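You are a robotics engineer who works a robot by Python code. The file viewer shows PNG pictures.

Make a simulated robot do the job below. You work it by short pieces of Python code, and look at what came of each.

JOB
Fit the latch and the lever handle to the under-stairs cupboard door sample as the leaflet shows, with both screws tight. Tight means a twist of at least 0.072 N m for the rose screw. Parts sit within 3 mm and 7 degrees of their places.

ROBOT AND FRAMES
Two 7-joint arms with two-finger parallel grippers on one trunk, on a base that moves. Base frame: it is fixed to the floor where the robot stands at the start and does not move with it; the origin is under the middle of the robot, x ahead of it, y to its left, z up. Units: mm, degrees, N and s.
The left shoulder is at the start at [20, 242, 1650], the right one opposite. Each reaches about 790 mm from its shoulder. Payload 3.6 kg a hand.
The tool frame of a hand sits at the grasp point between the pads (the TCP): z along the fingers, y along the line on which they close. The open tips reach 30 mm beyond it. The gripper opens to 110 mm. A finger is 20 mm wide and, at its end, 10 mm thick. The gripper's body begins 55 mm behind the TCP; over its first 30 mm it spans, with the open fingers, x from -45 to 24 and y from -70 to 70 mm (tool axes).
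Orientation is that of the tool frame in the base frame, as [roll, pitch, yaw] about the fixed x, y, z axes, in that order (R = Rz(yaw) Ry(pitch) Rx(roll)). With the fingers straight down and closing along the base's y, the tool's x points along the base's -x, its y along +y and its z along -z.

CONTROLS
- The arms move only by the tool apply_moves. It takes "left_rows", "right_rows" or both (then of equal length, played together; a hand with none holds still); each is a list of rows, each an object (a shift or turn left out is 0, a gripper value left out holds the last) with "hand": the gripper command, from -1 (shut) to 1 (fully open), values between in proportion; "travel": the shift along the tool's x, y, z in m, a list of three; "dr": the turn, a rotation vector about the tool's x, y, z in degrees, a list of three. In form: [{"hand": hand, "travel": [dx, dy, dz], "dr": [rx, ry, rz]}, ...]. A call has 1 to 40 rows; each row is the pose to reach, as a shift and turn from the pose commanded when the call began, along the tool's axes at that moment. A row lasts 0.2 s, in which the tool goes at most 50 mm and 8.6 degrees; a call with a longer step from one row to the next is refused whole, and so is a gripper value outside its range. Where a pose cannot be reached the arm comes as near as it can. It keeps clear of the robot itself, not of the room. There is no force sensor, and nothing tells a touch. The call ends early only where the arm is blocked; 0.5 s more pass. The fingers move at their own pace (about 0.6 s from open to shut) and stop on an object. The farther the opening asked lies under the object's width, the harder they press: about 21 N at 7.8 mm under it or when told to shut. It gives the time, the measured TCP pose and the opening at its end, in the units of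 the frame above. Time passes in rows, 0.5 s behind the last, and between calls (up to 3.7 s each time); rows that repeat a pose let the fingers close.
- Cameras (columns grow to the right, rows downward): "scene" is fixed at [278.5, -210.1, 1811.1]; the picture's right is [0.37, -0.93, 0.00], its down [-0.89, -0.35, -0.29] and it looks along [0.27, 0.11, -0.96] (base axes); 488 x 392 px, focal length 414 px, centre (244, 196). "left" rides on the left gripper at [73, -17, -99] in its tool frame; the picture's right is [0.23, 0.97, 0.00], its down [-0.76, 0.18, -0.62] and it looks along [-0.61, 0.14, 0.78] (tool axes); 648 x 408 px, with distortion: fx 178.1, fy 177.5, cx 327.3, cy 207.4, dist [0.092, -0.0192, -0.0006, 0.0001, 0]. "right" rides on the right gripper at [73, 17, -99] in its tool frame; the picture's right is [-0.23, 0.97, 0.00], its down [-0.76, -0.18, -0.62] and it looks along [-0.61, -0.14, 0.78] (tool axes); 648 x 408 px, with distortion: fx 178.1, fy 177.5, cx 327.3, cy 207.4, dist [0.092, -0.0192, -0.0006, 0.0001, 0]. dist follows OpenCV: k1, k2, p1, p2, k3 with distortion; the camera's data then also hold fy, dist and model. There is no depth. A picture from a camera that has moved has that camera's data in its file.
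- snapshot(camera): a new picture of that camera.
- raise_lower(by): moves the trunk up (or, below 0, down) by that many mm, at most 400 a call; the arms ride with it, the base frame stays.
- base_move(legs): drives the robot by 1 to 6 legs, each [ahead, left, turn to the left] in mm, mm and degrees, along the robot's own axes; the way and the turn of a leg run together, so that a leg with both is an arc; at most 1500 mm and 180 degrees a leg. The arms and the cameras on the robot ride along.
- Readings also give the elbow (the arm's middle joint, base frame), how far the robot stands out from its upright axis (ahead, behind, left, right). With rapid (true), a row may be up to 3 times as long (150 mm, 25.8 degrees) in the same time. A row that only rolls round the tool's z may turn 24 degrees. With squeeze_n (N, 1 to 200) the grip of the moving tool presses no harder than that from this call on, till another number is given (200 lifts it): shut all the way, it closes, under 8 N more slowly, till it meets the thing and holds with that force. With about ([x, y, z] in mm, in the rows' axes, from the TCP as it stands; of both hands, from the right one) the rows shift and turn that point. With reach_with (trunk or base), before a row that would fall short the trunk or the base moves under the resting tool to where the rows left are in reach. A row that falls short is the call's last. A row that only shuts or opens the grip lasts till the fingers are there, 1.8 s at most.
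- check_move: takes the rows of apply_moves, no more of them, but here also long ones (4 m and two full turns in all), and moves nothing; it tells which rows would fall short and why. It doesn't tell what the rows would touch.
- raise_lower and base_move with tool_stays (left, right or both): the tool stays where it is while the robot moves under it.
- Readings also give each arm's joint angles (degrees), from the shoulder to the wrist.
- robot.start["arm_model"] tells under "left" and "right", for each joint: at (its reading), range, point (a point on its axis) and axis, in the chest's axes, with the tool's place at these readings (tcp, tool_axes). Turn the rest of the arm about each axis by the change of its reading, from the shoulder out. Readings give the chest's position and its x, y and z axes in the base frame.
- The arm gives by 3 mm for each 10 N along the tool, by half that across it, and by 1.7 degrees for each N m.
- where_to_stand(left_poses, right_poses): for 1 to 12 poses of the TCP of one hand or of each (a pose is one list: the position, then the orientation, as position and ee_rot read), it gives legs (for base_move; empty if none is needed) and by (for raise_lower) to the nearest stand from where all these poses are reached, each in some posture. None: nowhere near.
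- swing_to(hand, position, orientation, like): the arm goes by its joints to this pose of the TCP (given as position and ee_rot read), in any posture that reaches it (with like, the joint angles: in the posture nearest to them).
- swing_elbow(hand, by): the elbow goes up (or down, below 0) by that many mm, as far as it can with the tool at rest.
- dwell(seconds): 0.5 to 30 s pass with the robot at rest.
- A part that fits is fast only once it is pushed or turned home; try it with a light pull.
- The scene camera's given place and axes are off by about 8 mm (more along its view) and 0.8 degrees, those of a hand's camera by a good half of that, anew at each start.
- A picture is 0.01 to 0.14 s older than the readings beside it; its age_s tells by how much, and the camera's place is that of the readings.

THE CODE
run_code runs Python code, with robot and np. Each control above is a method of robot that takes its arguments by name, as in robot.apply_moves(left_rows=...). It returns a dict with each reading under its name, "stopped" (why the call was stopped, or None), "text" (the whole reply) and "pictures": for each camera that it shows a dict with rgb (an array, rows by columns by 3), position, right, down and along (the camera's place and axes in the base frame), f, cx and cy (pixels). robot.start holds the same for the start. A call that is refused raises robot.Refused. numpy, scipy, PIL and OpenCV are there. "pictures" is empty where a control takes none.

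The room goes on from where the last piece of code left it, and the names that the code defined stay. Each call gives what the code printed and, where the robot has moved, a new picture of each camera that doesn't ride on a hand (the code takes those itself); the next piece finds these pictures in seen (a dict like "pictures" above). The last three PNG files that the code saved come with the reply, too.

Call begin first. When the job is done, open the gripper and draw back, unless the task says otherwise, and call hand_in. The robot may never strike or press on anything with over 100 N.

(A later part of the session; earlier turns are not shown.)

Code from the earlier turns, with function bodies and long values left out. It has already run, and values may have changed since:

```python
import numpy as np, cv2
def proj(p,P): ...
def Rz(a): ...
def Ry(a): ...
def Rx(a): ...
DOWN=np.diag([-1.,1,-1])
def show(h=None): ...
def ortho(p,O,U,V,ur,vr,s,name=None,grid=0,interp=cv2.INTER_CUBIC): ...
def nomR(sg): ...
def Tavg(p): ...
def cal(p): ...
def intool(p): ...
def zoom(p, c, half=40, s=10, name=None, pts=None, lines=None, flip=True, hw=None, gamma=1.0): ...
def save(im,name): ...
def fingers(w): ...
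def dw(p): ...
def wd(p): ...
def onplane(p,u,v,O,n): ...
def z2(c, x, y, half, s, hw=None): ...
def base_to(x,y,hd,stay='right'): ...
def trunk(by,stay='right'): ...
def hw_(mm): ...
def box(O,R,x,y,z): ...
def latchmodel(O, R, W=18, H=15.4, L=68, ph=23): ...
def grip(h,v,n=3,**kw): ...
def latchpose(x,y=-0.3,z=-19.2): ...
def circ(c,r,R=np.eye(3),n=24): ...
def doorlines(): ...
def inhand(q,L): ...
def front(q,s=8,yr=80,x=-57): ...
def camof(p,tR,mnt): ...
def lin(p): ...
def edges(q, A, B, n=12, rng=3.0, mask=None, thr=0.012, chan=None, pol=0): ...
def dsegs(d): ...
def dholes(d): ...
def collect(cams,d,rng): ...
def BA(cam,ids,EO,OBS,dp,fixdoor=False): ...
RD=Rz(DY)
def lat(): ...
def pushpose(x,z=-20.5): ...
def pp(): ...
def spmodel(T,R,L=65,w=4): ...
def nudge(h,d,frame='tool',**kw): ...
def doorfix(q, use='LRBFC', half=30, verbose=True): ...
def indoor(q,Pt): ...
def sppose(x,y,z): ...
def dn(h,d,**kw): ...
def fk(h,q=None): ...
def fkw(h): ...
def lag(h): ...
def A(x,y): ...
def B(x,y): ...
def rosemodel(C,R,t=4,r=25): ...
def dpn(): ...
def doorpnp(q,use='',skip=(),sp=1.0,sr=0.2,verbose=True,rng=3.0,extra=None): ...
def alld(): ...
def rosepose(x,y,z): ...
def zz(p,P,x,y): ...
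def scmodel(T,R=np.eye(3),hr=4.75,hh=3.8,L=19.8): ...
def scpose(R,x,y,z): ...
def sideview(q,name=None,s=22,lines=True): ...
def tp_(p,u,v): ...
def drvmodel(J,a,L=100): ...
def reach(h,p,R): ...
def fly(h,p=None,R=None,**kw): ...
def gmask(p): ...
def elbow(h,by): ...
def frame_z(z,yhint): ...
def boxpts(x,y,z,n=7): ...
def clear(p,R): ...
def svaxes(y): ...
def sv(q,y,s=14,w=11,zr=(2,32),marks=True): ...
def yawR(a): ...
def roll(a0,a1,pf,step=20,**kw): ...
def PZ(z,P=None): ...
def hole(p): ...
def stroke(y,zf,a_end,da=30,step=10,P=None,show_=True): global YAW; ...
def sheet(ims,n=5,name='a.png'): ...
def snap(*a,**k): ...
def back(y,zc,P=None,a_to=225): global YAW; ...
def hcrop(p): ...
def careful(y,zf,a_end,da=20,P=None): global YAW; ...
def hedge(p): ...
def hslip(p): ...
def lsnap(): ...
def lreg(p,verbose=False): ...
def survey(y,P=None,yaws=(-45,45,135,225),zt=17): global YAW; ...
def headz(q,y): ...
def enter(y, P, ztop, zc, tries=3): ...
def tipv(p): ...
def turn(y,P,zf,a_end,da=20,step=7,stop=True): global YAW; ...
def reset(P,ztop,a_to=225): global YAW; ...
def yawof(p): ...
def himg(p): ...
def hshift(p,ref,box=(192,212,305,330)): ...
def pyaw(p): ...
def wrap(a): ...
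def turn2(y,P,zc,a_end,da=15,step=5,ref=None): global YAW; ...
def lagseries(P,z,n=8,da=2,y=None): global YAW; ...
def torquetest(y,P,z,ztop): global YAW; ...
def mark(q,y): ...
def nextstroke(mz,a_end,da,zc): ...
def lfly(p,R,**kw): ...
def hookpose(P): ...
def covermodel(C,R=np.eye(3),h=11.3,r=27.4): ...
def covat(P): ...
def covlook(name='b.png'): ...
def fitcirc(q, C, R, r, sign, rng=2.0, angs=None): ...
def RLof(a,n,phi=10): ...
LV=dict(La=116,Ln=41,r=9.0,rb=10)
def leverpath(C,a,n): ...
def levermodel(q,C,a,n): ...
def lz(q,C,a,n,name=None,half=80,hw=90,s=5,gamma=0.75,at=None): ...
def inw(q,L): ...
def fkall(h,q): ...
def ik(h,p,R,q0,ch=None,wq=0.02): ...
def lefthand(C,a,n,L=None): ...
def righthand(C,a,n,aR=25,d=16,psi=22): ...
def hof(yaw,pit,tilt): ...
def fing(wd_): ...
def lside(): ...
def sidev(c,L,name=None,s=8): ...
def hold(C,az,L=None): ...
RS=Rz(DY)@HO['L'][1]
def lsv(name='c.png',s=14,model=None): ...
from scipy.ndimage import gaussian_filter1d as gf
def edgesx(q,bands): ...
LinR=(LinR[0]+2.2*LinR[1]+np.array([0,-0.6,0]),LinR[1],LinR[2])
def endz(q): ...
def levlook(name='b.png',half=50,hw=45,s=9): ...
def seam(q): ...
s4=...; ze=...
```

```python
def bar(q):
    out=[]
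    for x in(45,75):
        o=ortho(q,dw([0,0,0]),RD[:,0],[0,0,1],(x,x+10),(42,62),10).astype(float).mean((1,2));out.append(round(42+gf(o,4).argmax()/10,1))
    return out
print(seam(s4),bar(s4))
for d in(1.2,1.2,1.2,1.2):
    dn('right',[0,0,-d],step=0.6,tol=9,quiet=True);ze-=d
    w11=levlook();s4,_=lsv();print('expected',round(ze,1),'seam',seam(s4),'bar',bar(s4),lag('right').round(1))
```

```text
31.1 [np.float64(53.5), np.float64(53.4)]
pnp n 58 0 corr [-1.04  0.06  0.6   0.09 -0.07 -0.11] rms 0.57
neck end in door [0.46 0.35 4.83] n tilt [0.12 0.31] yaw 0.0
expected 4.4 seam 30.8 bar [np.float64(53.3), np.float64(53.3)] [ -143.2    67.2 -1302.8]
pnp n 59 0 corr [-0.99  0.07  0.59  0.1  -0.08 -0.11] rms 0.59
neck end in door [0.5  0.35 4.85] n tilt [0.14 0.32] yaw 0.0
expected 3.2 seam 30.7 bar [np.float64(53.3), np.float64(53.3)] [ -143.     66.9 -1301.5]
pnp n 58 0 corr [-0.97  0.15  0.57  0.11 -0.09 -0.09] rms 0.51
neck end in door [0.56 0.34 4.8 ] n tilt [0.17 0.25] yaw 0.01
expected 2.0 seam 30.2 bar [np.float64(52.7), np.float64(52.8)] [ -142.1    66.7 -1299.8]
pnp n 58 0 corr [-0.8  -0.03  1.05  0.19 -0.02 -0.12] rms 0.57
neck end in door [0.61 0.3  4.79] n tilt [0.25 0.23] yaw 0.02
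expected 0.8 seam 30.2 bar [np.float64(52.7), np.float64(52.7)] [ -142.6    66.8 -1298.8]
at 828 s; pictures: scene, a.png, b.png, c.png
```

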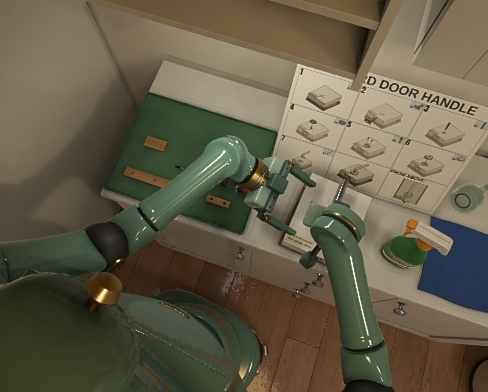

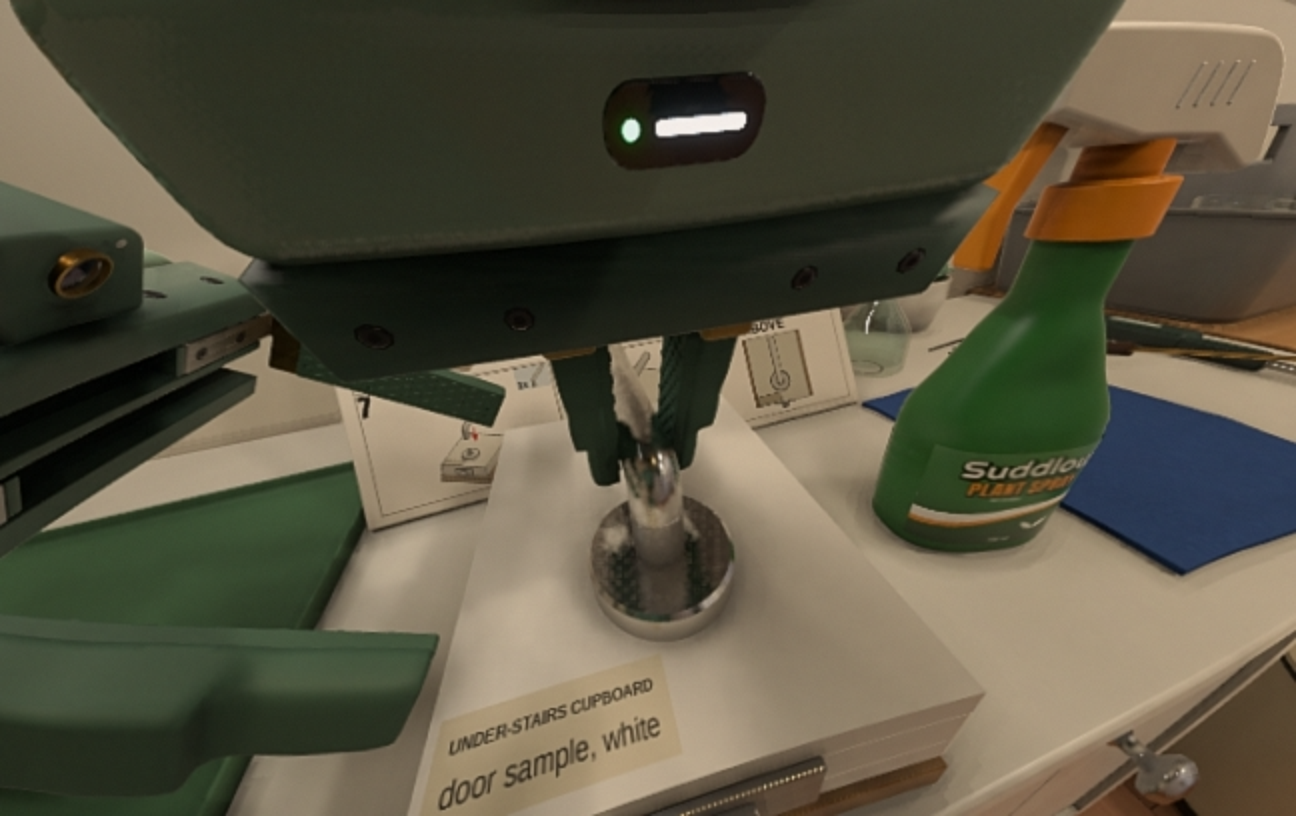

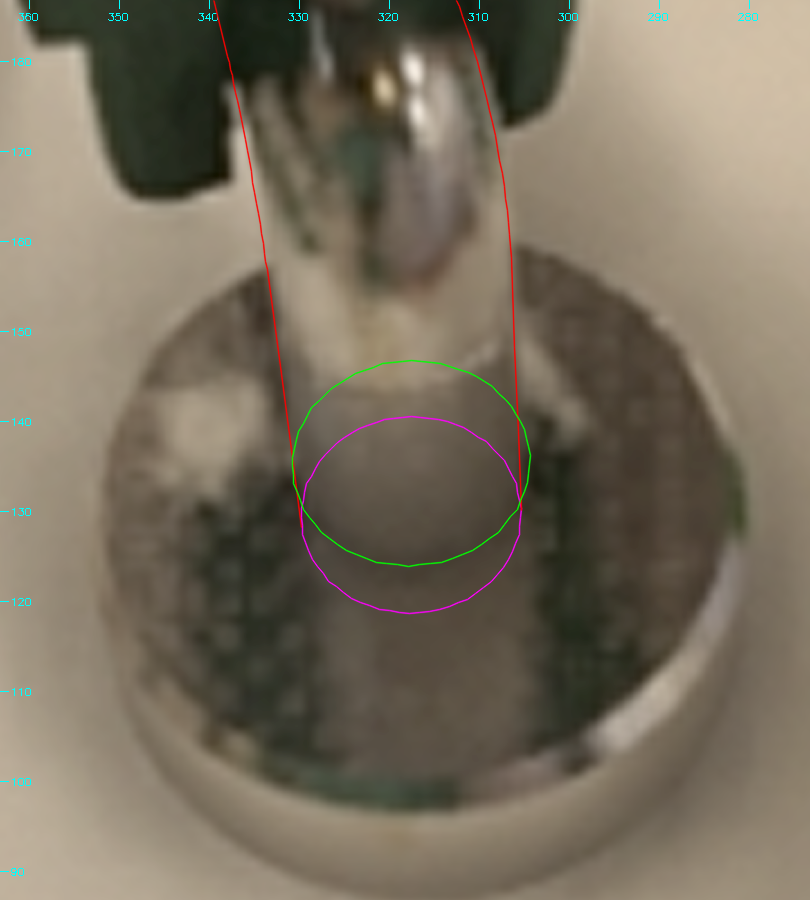

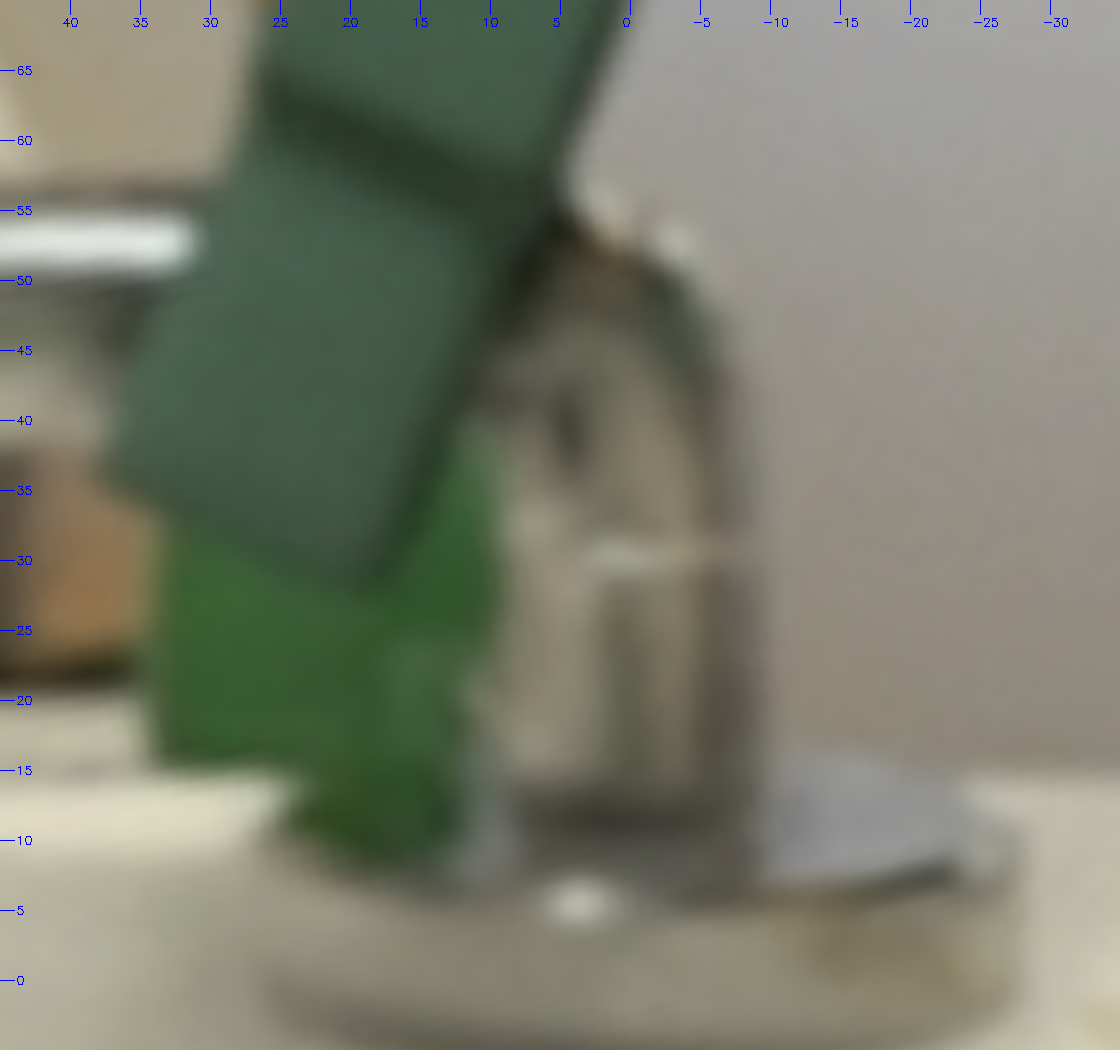

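```python
dn('right',[0,0,-1.5],step=0.5,tol=9,quiet=True,hold=2);ze-=1.5
w11=levlook();print('cmd',round(ze,1))
for d in(5.3,1.2,1.2):
    dn('right',[0,0,d],step=1,tol=9,quiet=True);ze+=d
    w11=levlook();s4,_=lsv();print('cmd',round(ze,1),'seam',seam(s4),'bar',bar(s4),lag('right').round(1))
```

```text
pnp n 59 0 corr [-0.78  0.14  0.82  0.08  0.05 -0.08] rms 0.6
neck end in door [0.79 0.25 4.65] n tilt [0.46 0.23] yaw 0.04
cmd -0.7
pnp n 59 0 corr [-0.78  0.2   0.84  0.08 -0.02 -0.06] rms 0.61
neck end in door [0.76 0.27 4.68] n tilt [0.45 0.18] yaw 0.05
cmd 4.6 seam 30.5 bar [np.float64(53.2), np.float64(53.3)] [ -143.1    67.3 -1302.2]
pnp n 58 0 corr [-0.86  0.23  0.52  0.08  0.   -0.15] rms 0.54
neck end in door [0.68 0.19 4.71] n tilt [0.36 0.22] yaw 0.05
cmd 5.8 seam 30.5 bar [np.float64(53.2), np.float64(53.3)] [ -143.5    66.7 -1304.2]
pnp n 59 0 corr [-1.61 -0.64  0.68  0.03 -0.03 -0.14] rms 0.56
neck end in door [0.58 0.22 4.79] n tilt [0.24 0.13] yaw 0.05
cmd 7.0 seam 30.5 bar [np.float64(53.2), np.float64(53.2)] [ -143.8    67.1 -1305.3]
at 832 s; pictures: scene, a.png, b.png, c.png
```

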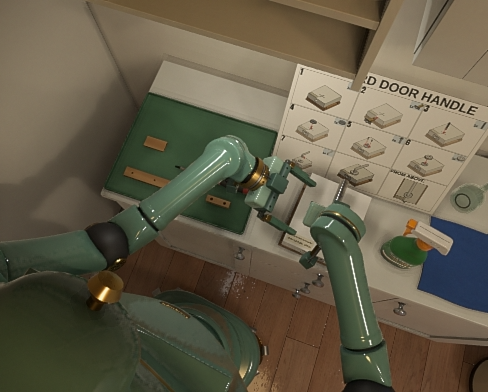

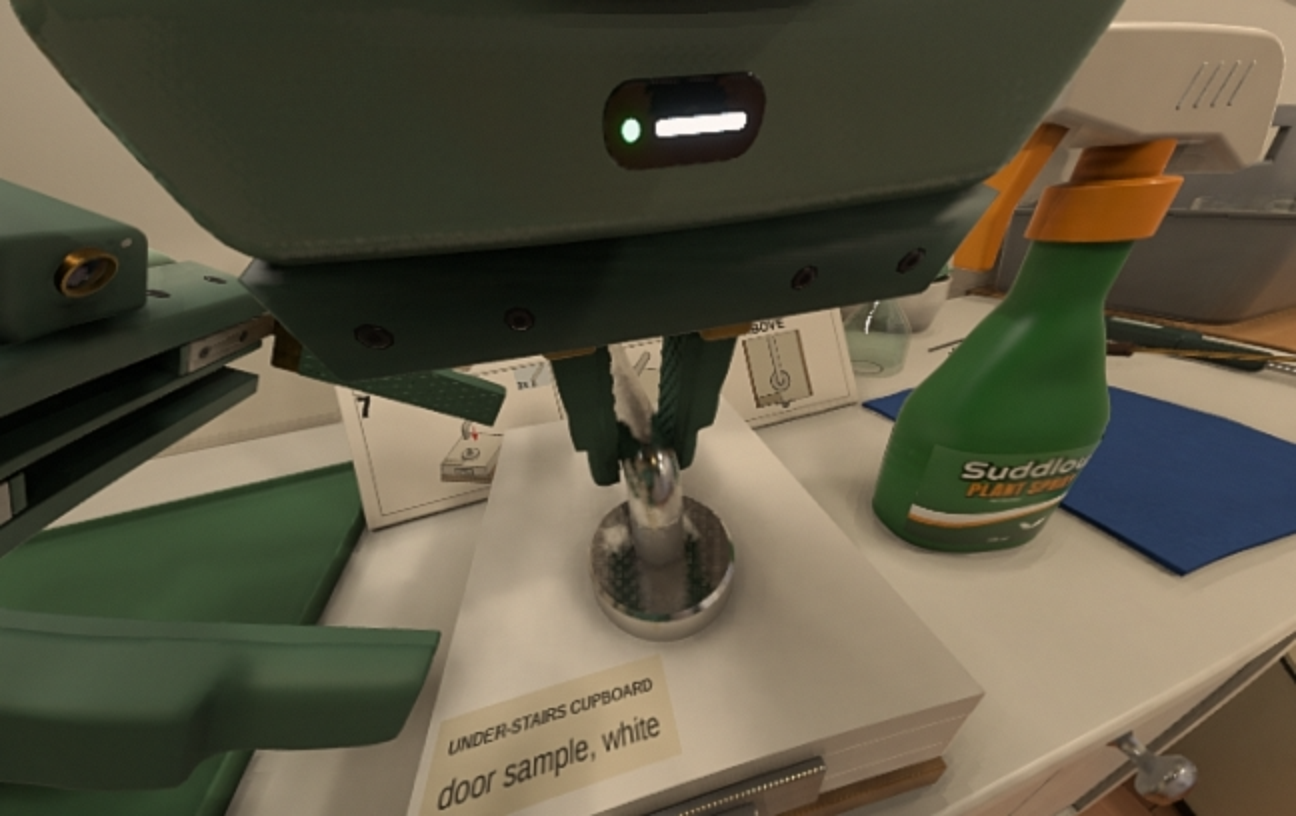

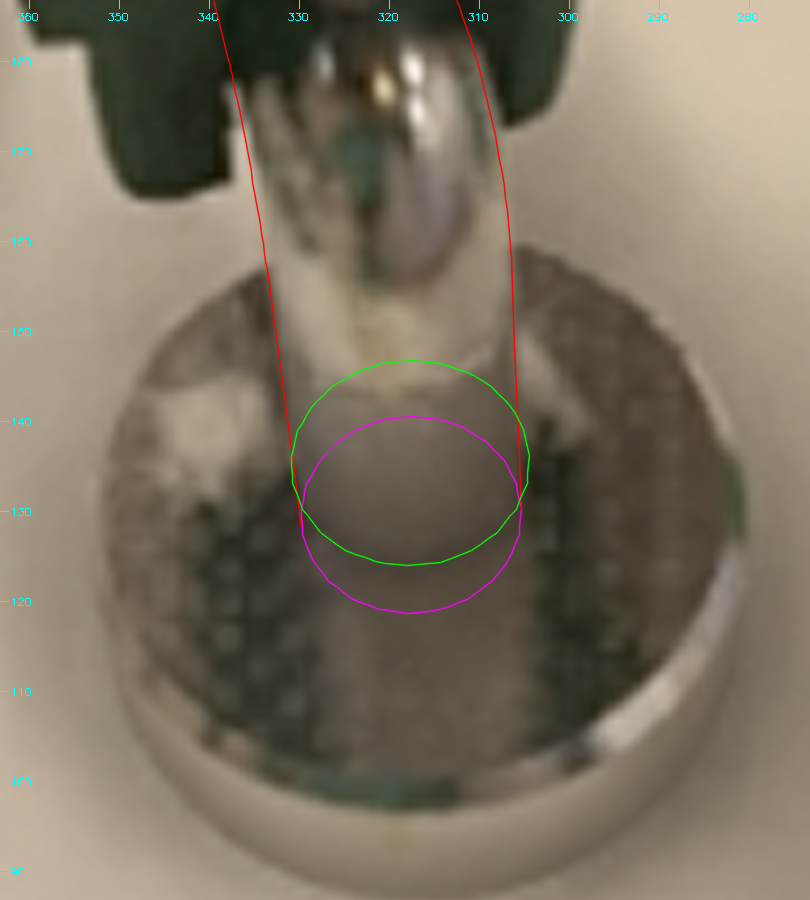

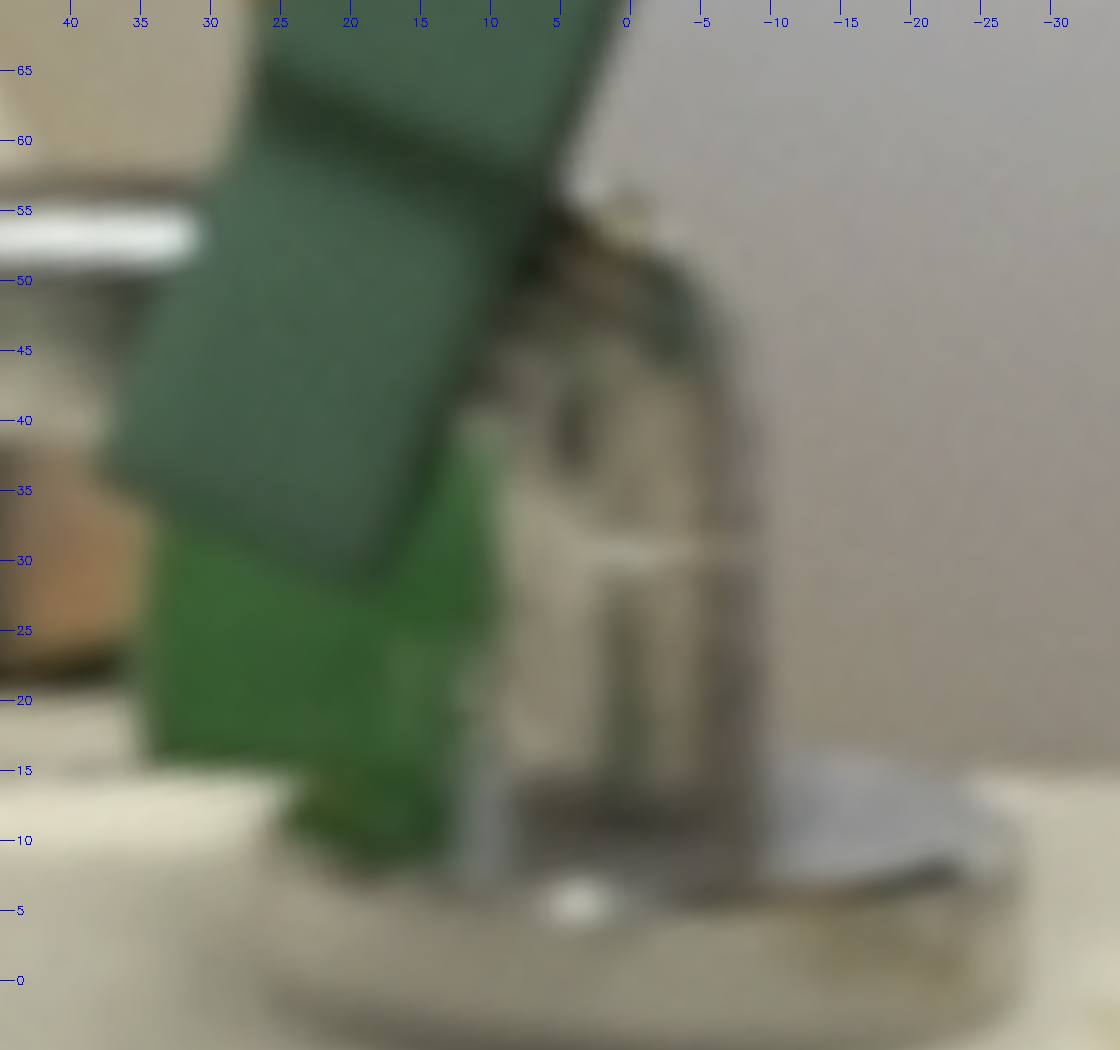

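```python
dn('right',[0,0,-2.2],step=1.1,tol=9,quiet=True)
grip('right',hw_(55),n=3)
nudge('right',[0,0,-45],step=10)
f1=cal(snap('left'))
s=8
im=ortho(f1,dw([0,0,0]),-RD[:,0],[0,0,-1],(-125,35),(-75,10),s).copy()
for z in(0,38,57):cv2.line(im,(0,int((75-z)*s)),(im.shape[1],int((75-z)*s)),(255,0,0),1)
save(im,'c.png');print(seam(f1),bar(f1))
fly('left',[560,-100,950],RS,step=20,hand=hw_(60))
lfly([540,30,950],Rz(-20)@Ry(-20)@Rx(-15)@DOWN,step=25)
fly('right',dw([45,0,125]),RD@Ry(-5)@DOWN,step=15,hand=1)
f2=doorpnp(cal(snap('right','a.png',rot=180)),rng=4.5)
LF=(dw([0,0,47.2]),RD[:,0],np.array([0,0,-1.]))
zoom(f2,proj(f2,dw([30,0,30]))[0],85,5,'b.png',hw=90,gamma=0.85,lines=levermodel(f2,*LF)+covermodel(dw([0,0,11.5]),RD,h=11.5)[:2]);
```

```text
opening 55.0
right at [ 542.5 -293.5  972.6] err [-0.1  0.7  0.3] rot err [-0.  -0.   0.2] open 55.0 q [23.7, 26.4, -31.5, 116.6, 65.1, -123.0, 78.8]
30.5 [np.float64(53.2), np.float64(53.3)]
left at [ 559.  -100.2  948.6] err [-1.  -0.2 -1.4] rot err [0.2 0.  0.1] open 59.8 q [20.6, 3.2, -18.2, 88.9, 89.7, -96.3, -37.0]
left at [541.3  29.1 949.1] err [ 1.3 -0.9 -0.9] rot err [-0.2 -0.   0.3] open 59.8 q [12.0, 8.5, -15.5, 115.5, 67.8, -123.0, 50.6]
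elbow [258.7, 208.4, 1001.1] [464.0, 291.0, 339.0, 440.0]
right at [ 589.1 -293.7  994.1] err [ 0.5  1.6 -0.5] rot err [-0.1 -0.1  0.1] open 110.0 q [42.4, 22.0, -35.2, 95.5, 93.6, -142.4, 90.0]
pnp n 47 0 corr [ 0.12 -0.31 -0.46 -0.01 -0.03 -0.11] rms 0.41
at 840 s; pictures: scene, c.png, a.png, b.png
```

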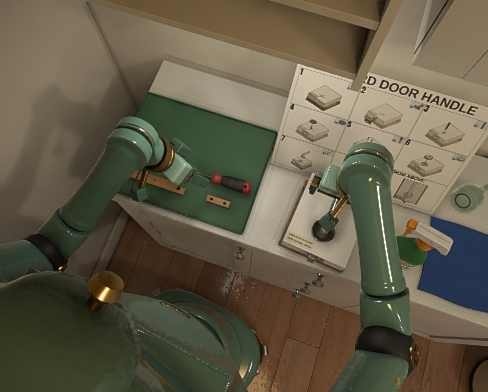

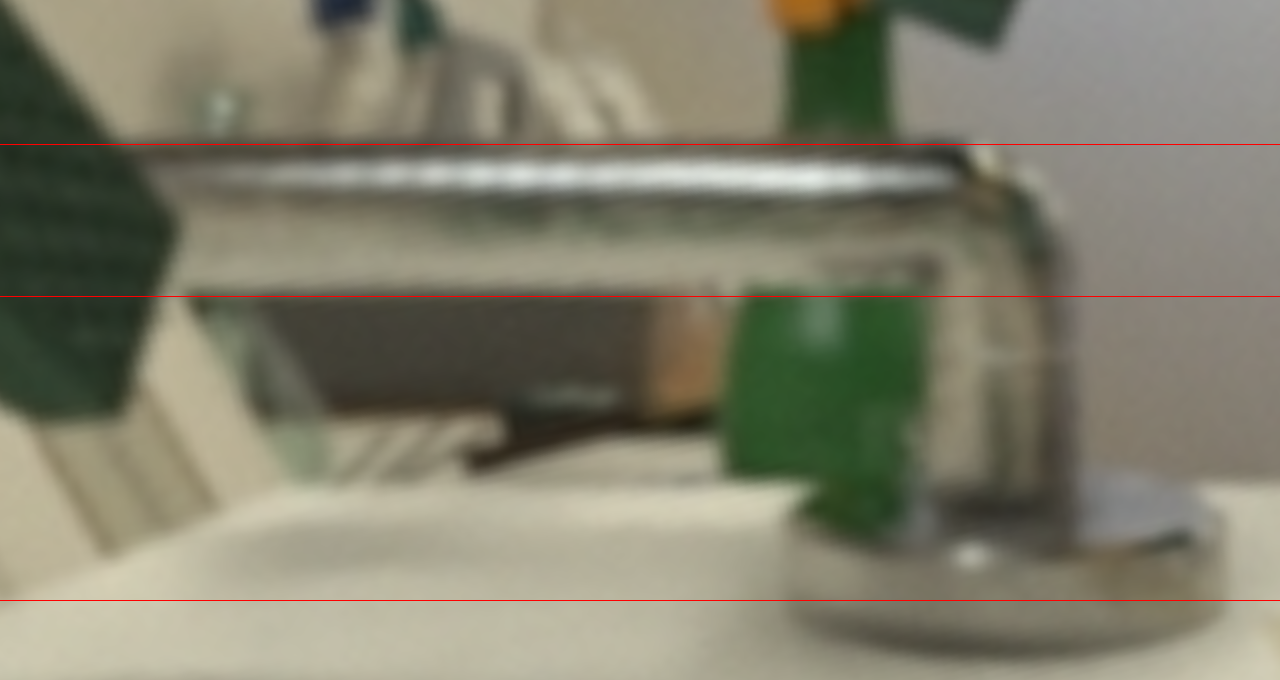

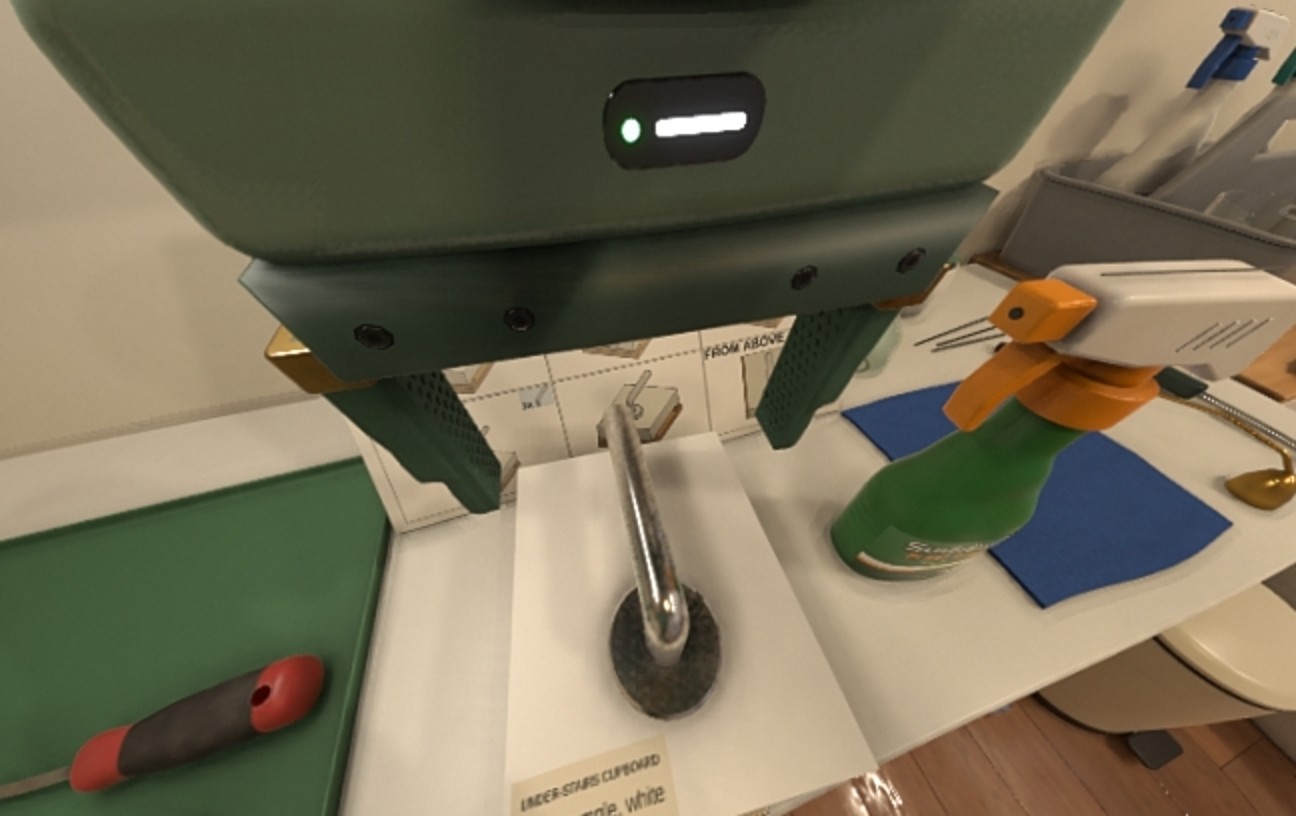

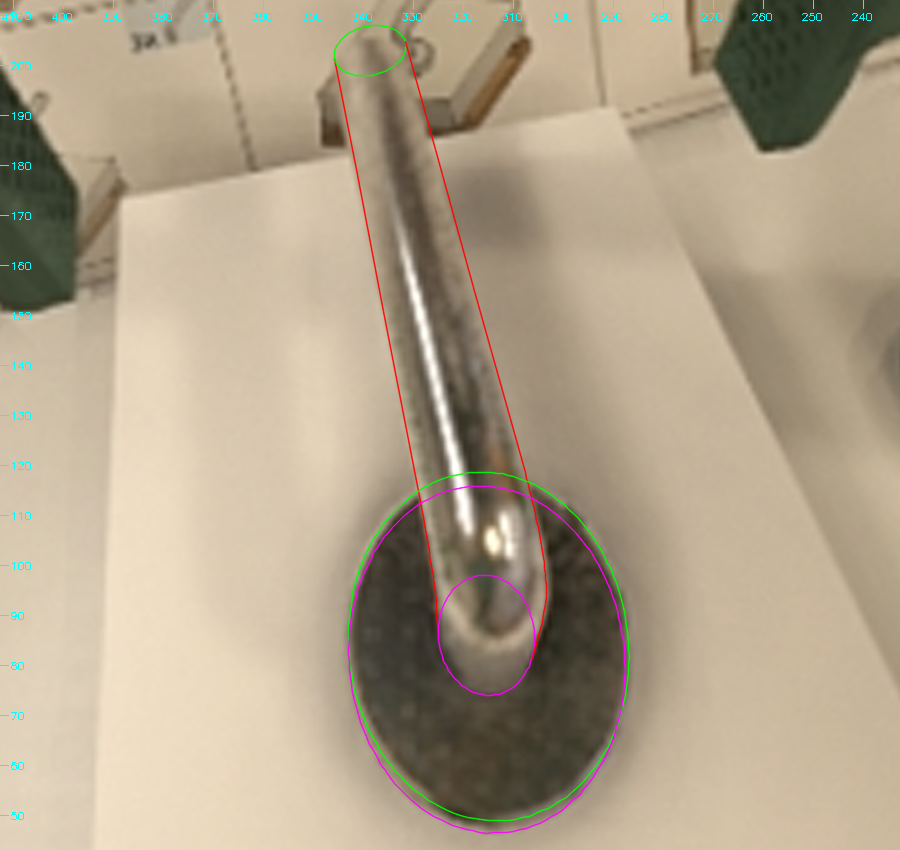

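```python
fly('right',dw([-25,10,105]),RD@Ry(-28)@DOWN,step=15)
f3=cal(snap('right','a.png',rot=180))
base_to(40,-65,-3,stay=None)
grip('left',1,n=3)
sc=snap('scene')
s0=robot.start['pictures']['scene']['rgb']
cr=lambda im:cv2.resize(im[50:310,90:488],None,fx=3,fy=3,interpolation=cv2.INTER_CUBIC)
save(np.vstack([cr(s0),cr(sc['rgb'])]),'b.png');show()
```

```text
right at [ 518.5 -283.5  975. ] err [-0.5 -0.9  0.4] rot err [-0.  -0.   0.2] open 110.0 q [19.4, 30.0, -35.2, 124.7, 56.5, -117.2, 81.1]
base None [40.8, -67.6, -3.3] [442.0, 323.0, 338.0, 457.0] chest [62.1, -66.0, 1302.2]
left [457.0, 43.8, 950.7] [-165.0, 20.1, 162.2] open 59.8 q [12.1, 8.5, -15.6, 115.5, 67.8, -123.0, 50.5] elb [174.4, 209.0, 997.4]
right [445.6, -268.3, 975.2] [-179.9, 27.9, 180.0] open 110.0 q [19.5, 30.0, -35.1, 124.6, 56.7, -117.3, 81.1] elb [159.7, -453.3, 1041.5]
opening 110.0
left [458.8, 42.8, 949.9] [-165.0, 20.0, 162.2] open 110.0 q [12.0, 8.4, -15.6, 115.4, 67.8, -123.0, 50.5] elb [172.7, 209.5, 1001.1]
right [447.0, -268.0, 974.8] [-179.9, 27.8, 180.0] open 110.0 q [19.5, 30.0, -35.1, 124.6, 56.7, -117.3, 81.1] elb [159.7, -453.3, 1041.5]
at 844 s; pictures: scene, a.png, b.png
```

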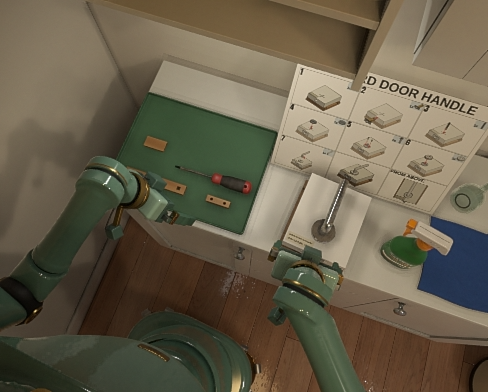

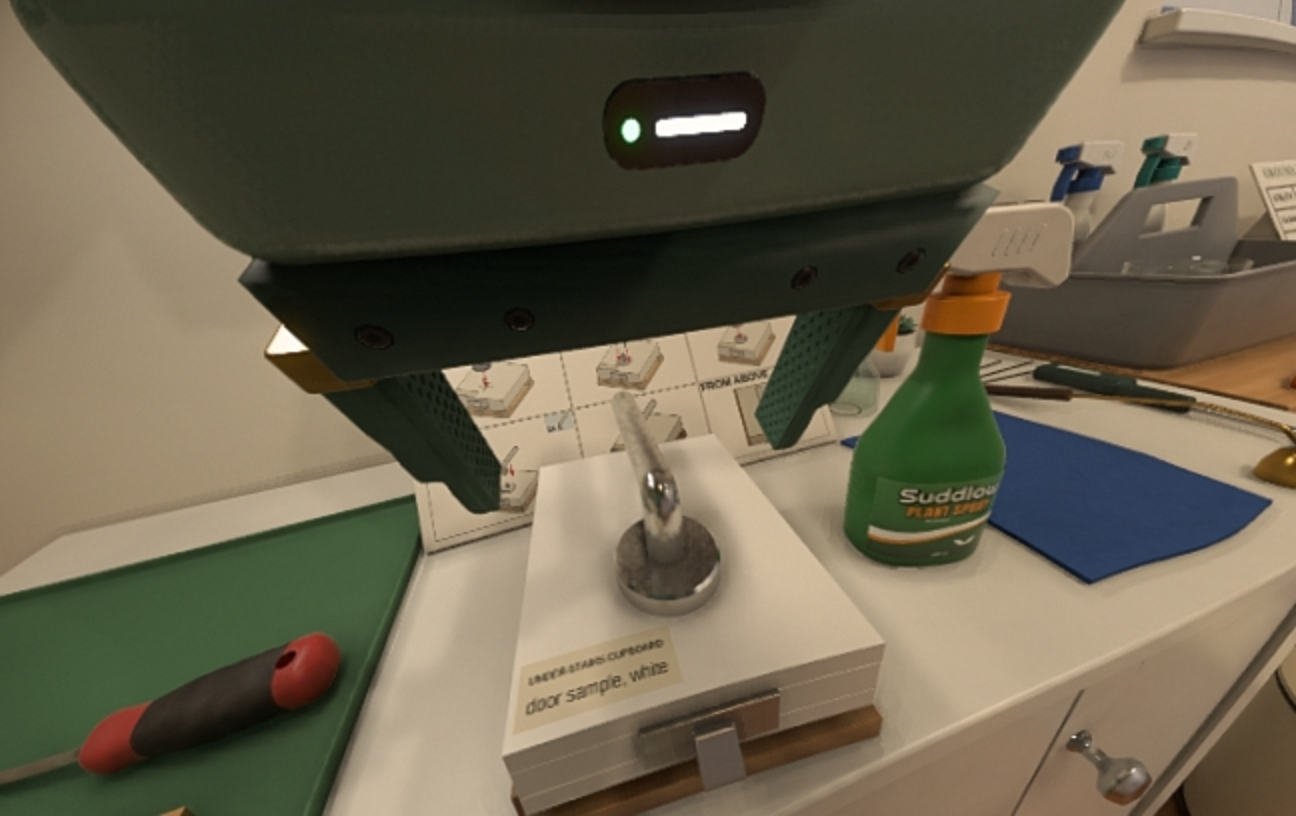

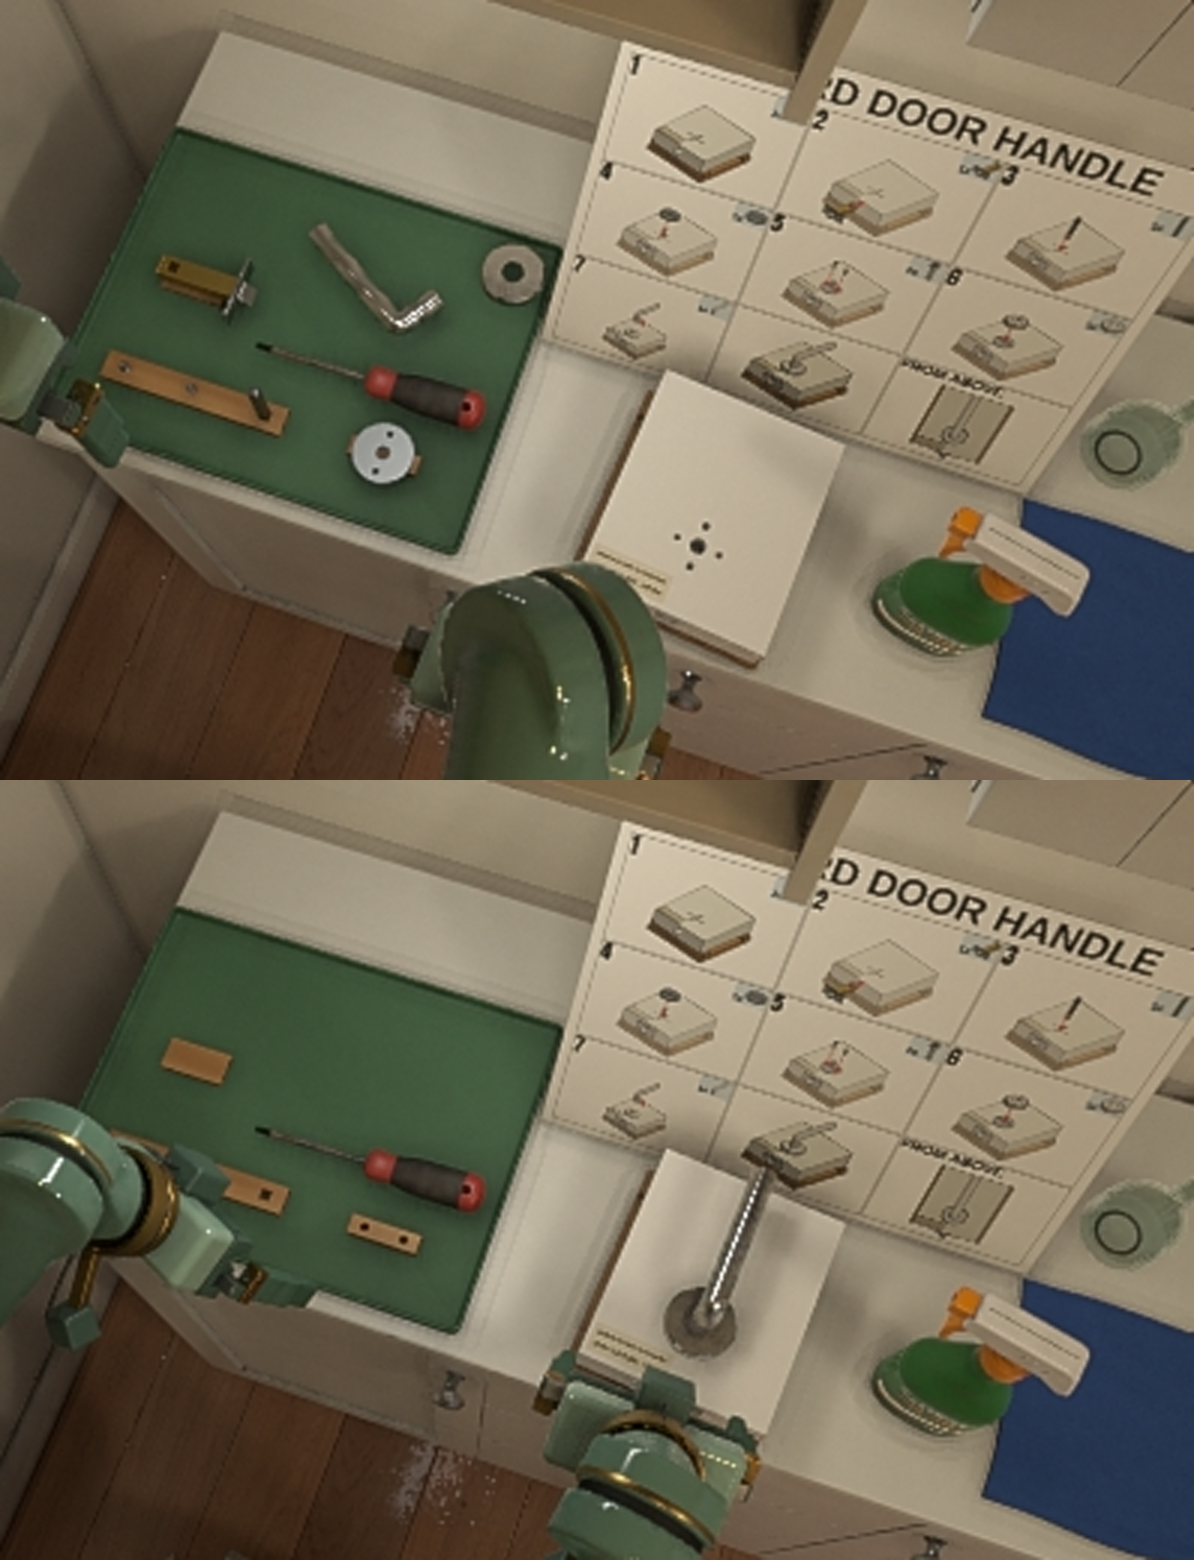

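```python
base_to(-5,-65,-2,stay=None)
trunk(60,stay=None)
robot.dwell(seconds=2)
snap('right','a.png',rot=180);
```

```text
base None [-3.9, -62.1, -1.7] [450.0, 303.0, 339.0, 457.0] chest [17.6, -63.0, 1302.6]
left [410.3, 54.7, 949.0] [-164.9, 20.0, 163.7] open 110.0 q [12.0, 8.4, -15.6, 115.5, 67.8, -122.9, 50.5] elb [118.4, 215.2, 999.9]
right [407.1, -257.3, 973.3] [-179.9, 27.7, -178.6] open 110.0 q [19.5, 30.0, -35.1, 124.6, 56.7, -117.3, 81.1] elb [123.4, -451.1, 1039.8]
trunk None [7.7, -61.9, 1362.8] [449.0, 303.0, 460.0, 425.0]
left [409.8, 54.3, 1008.5] [-165.0, 20.0, 163.7] open 110.0 q [23.9, 30.6, -38.4, 113.3, 72.8, -100.5, 60.8] elb [162.6, 316.8, 1113.6]
right [405.5, -257.6, 1033.0] [-179.8, 27.7, -178.6] open 110.0 q [15.0, 23.6, -29.0, 122.5, 54.0, -119.2, 74.4] elb [107.3, -416.9, 1085.7]
at 849 s; pictures: scene, a.png
```

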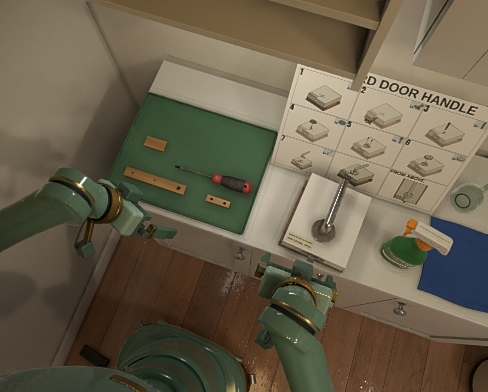

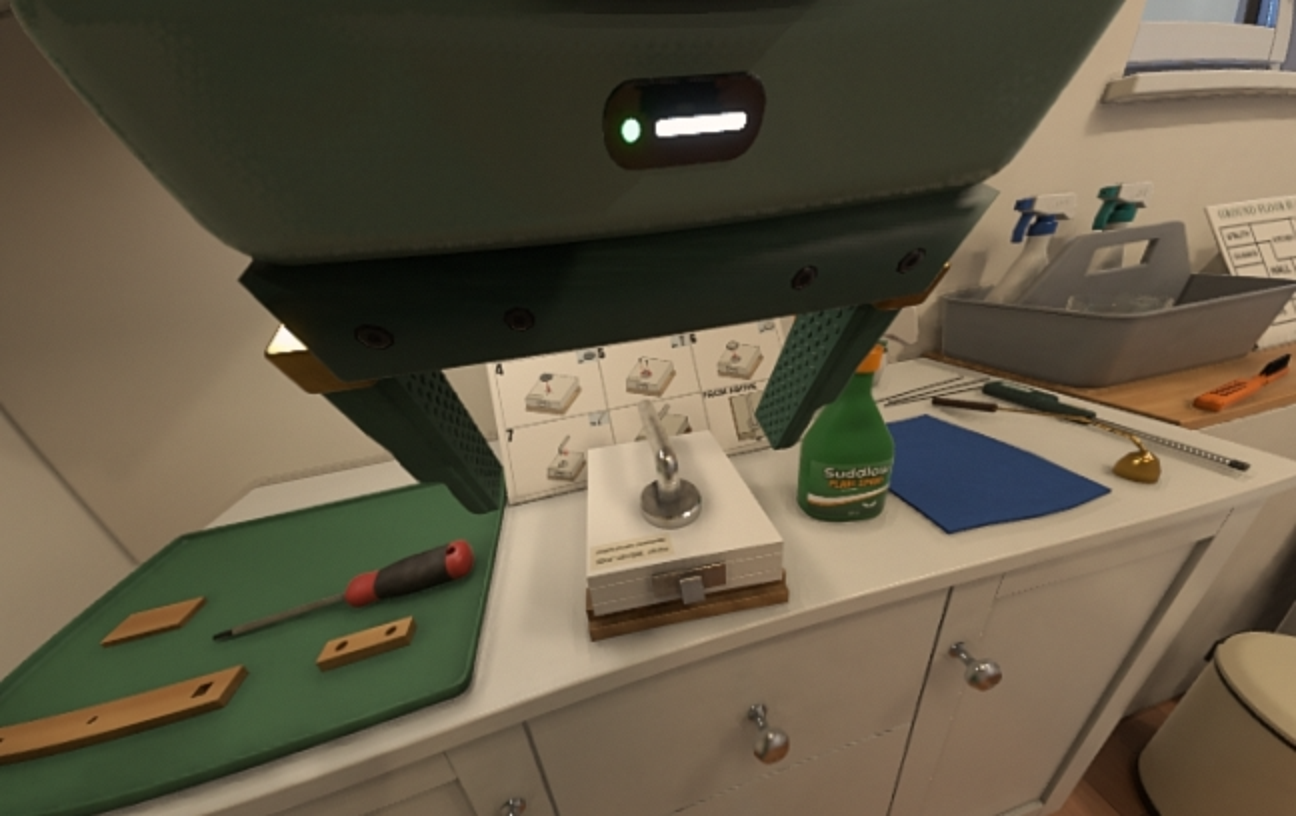

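Request:
hand_in()

```text
Handed in.
```

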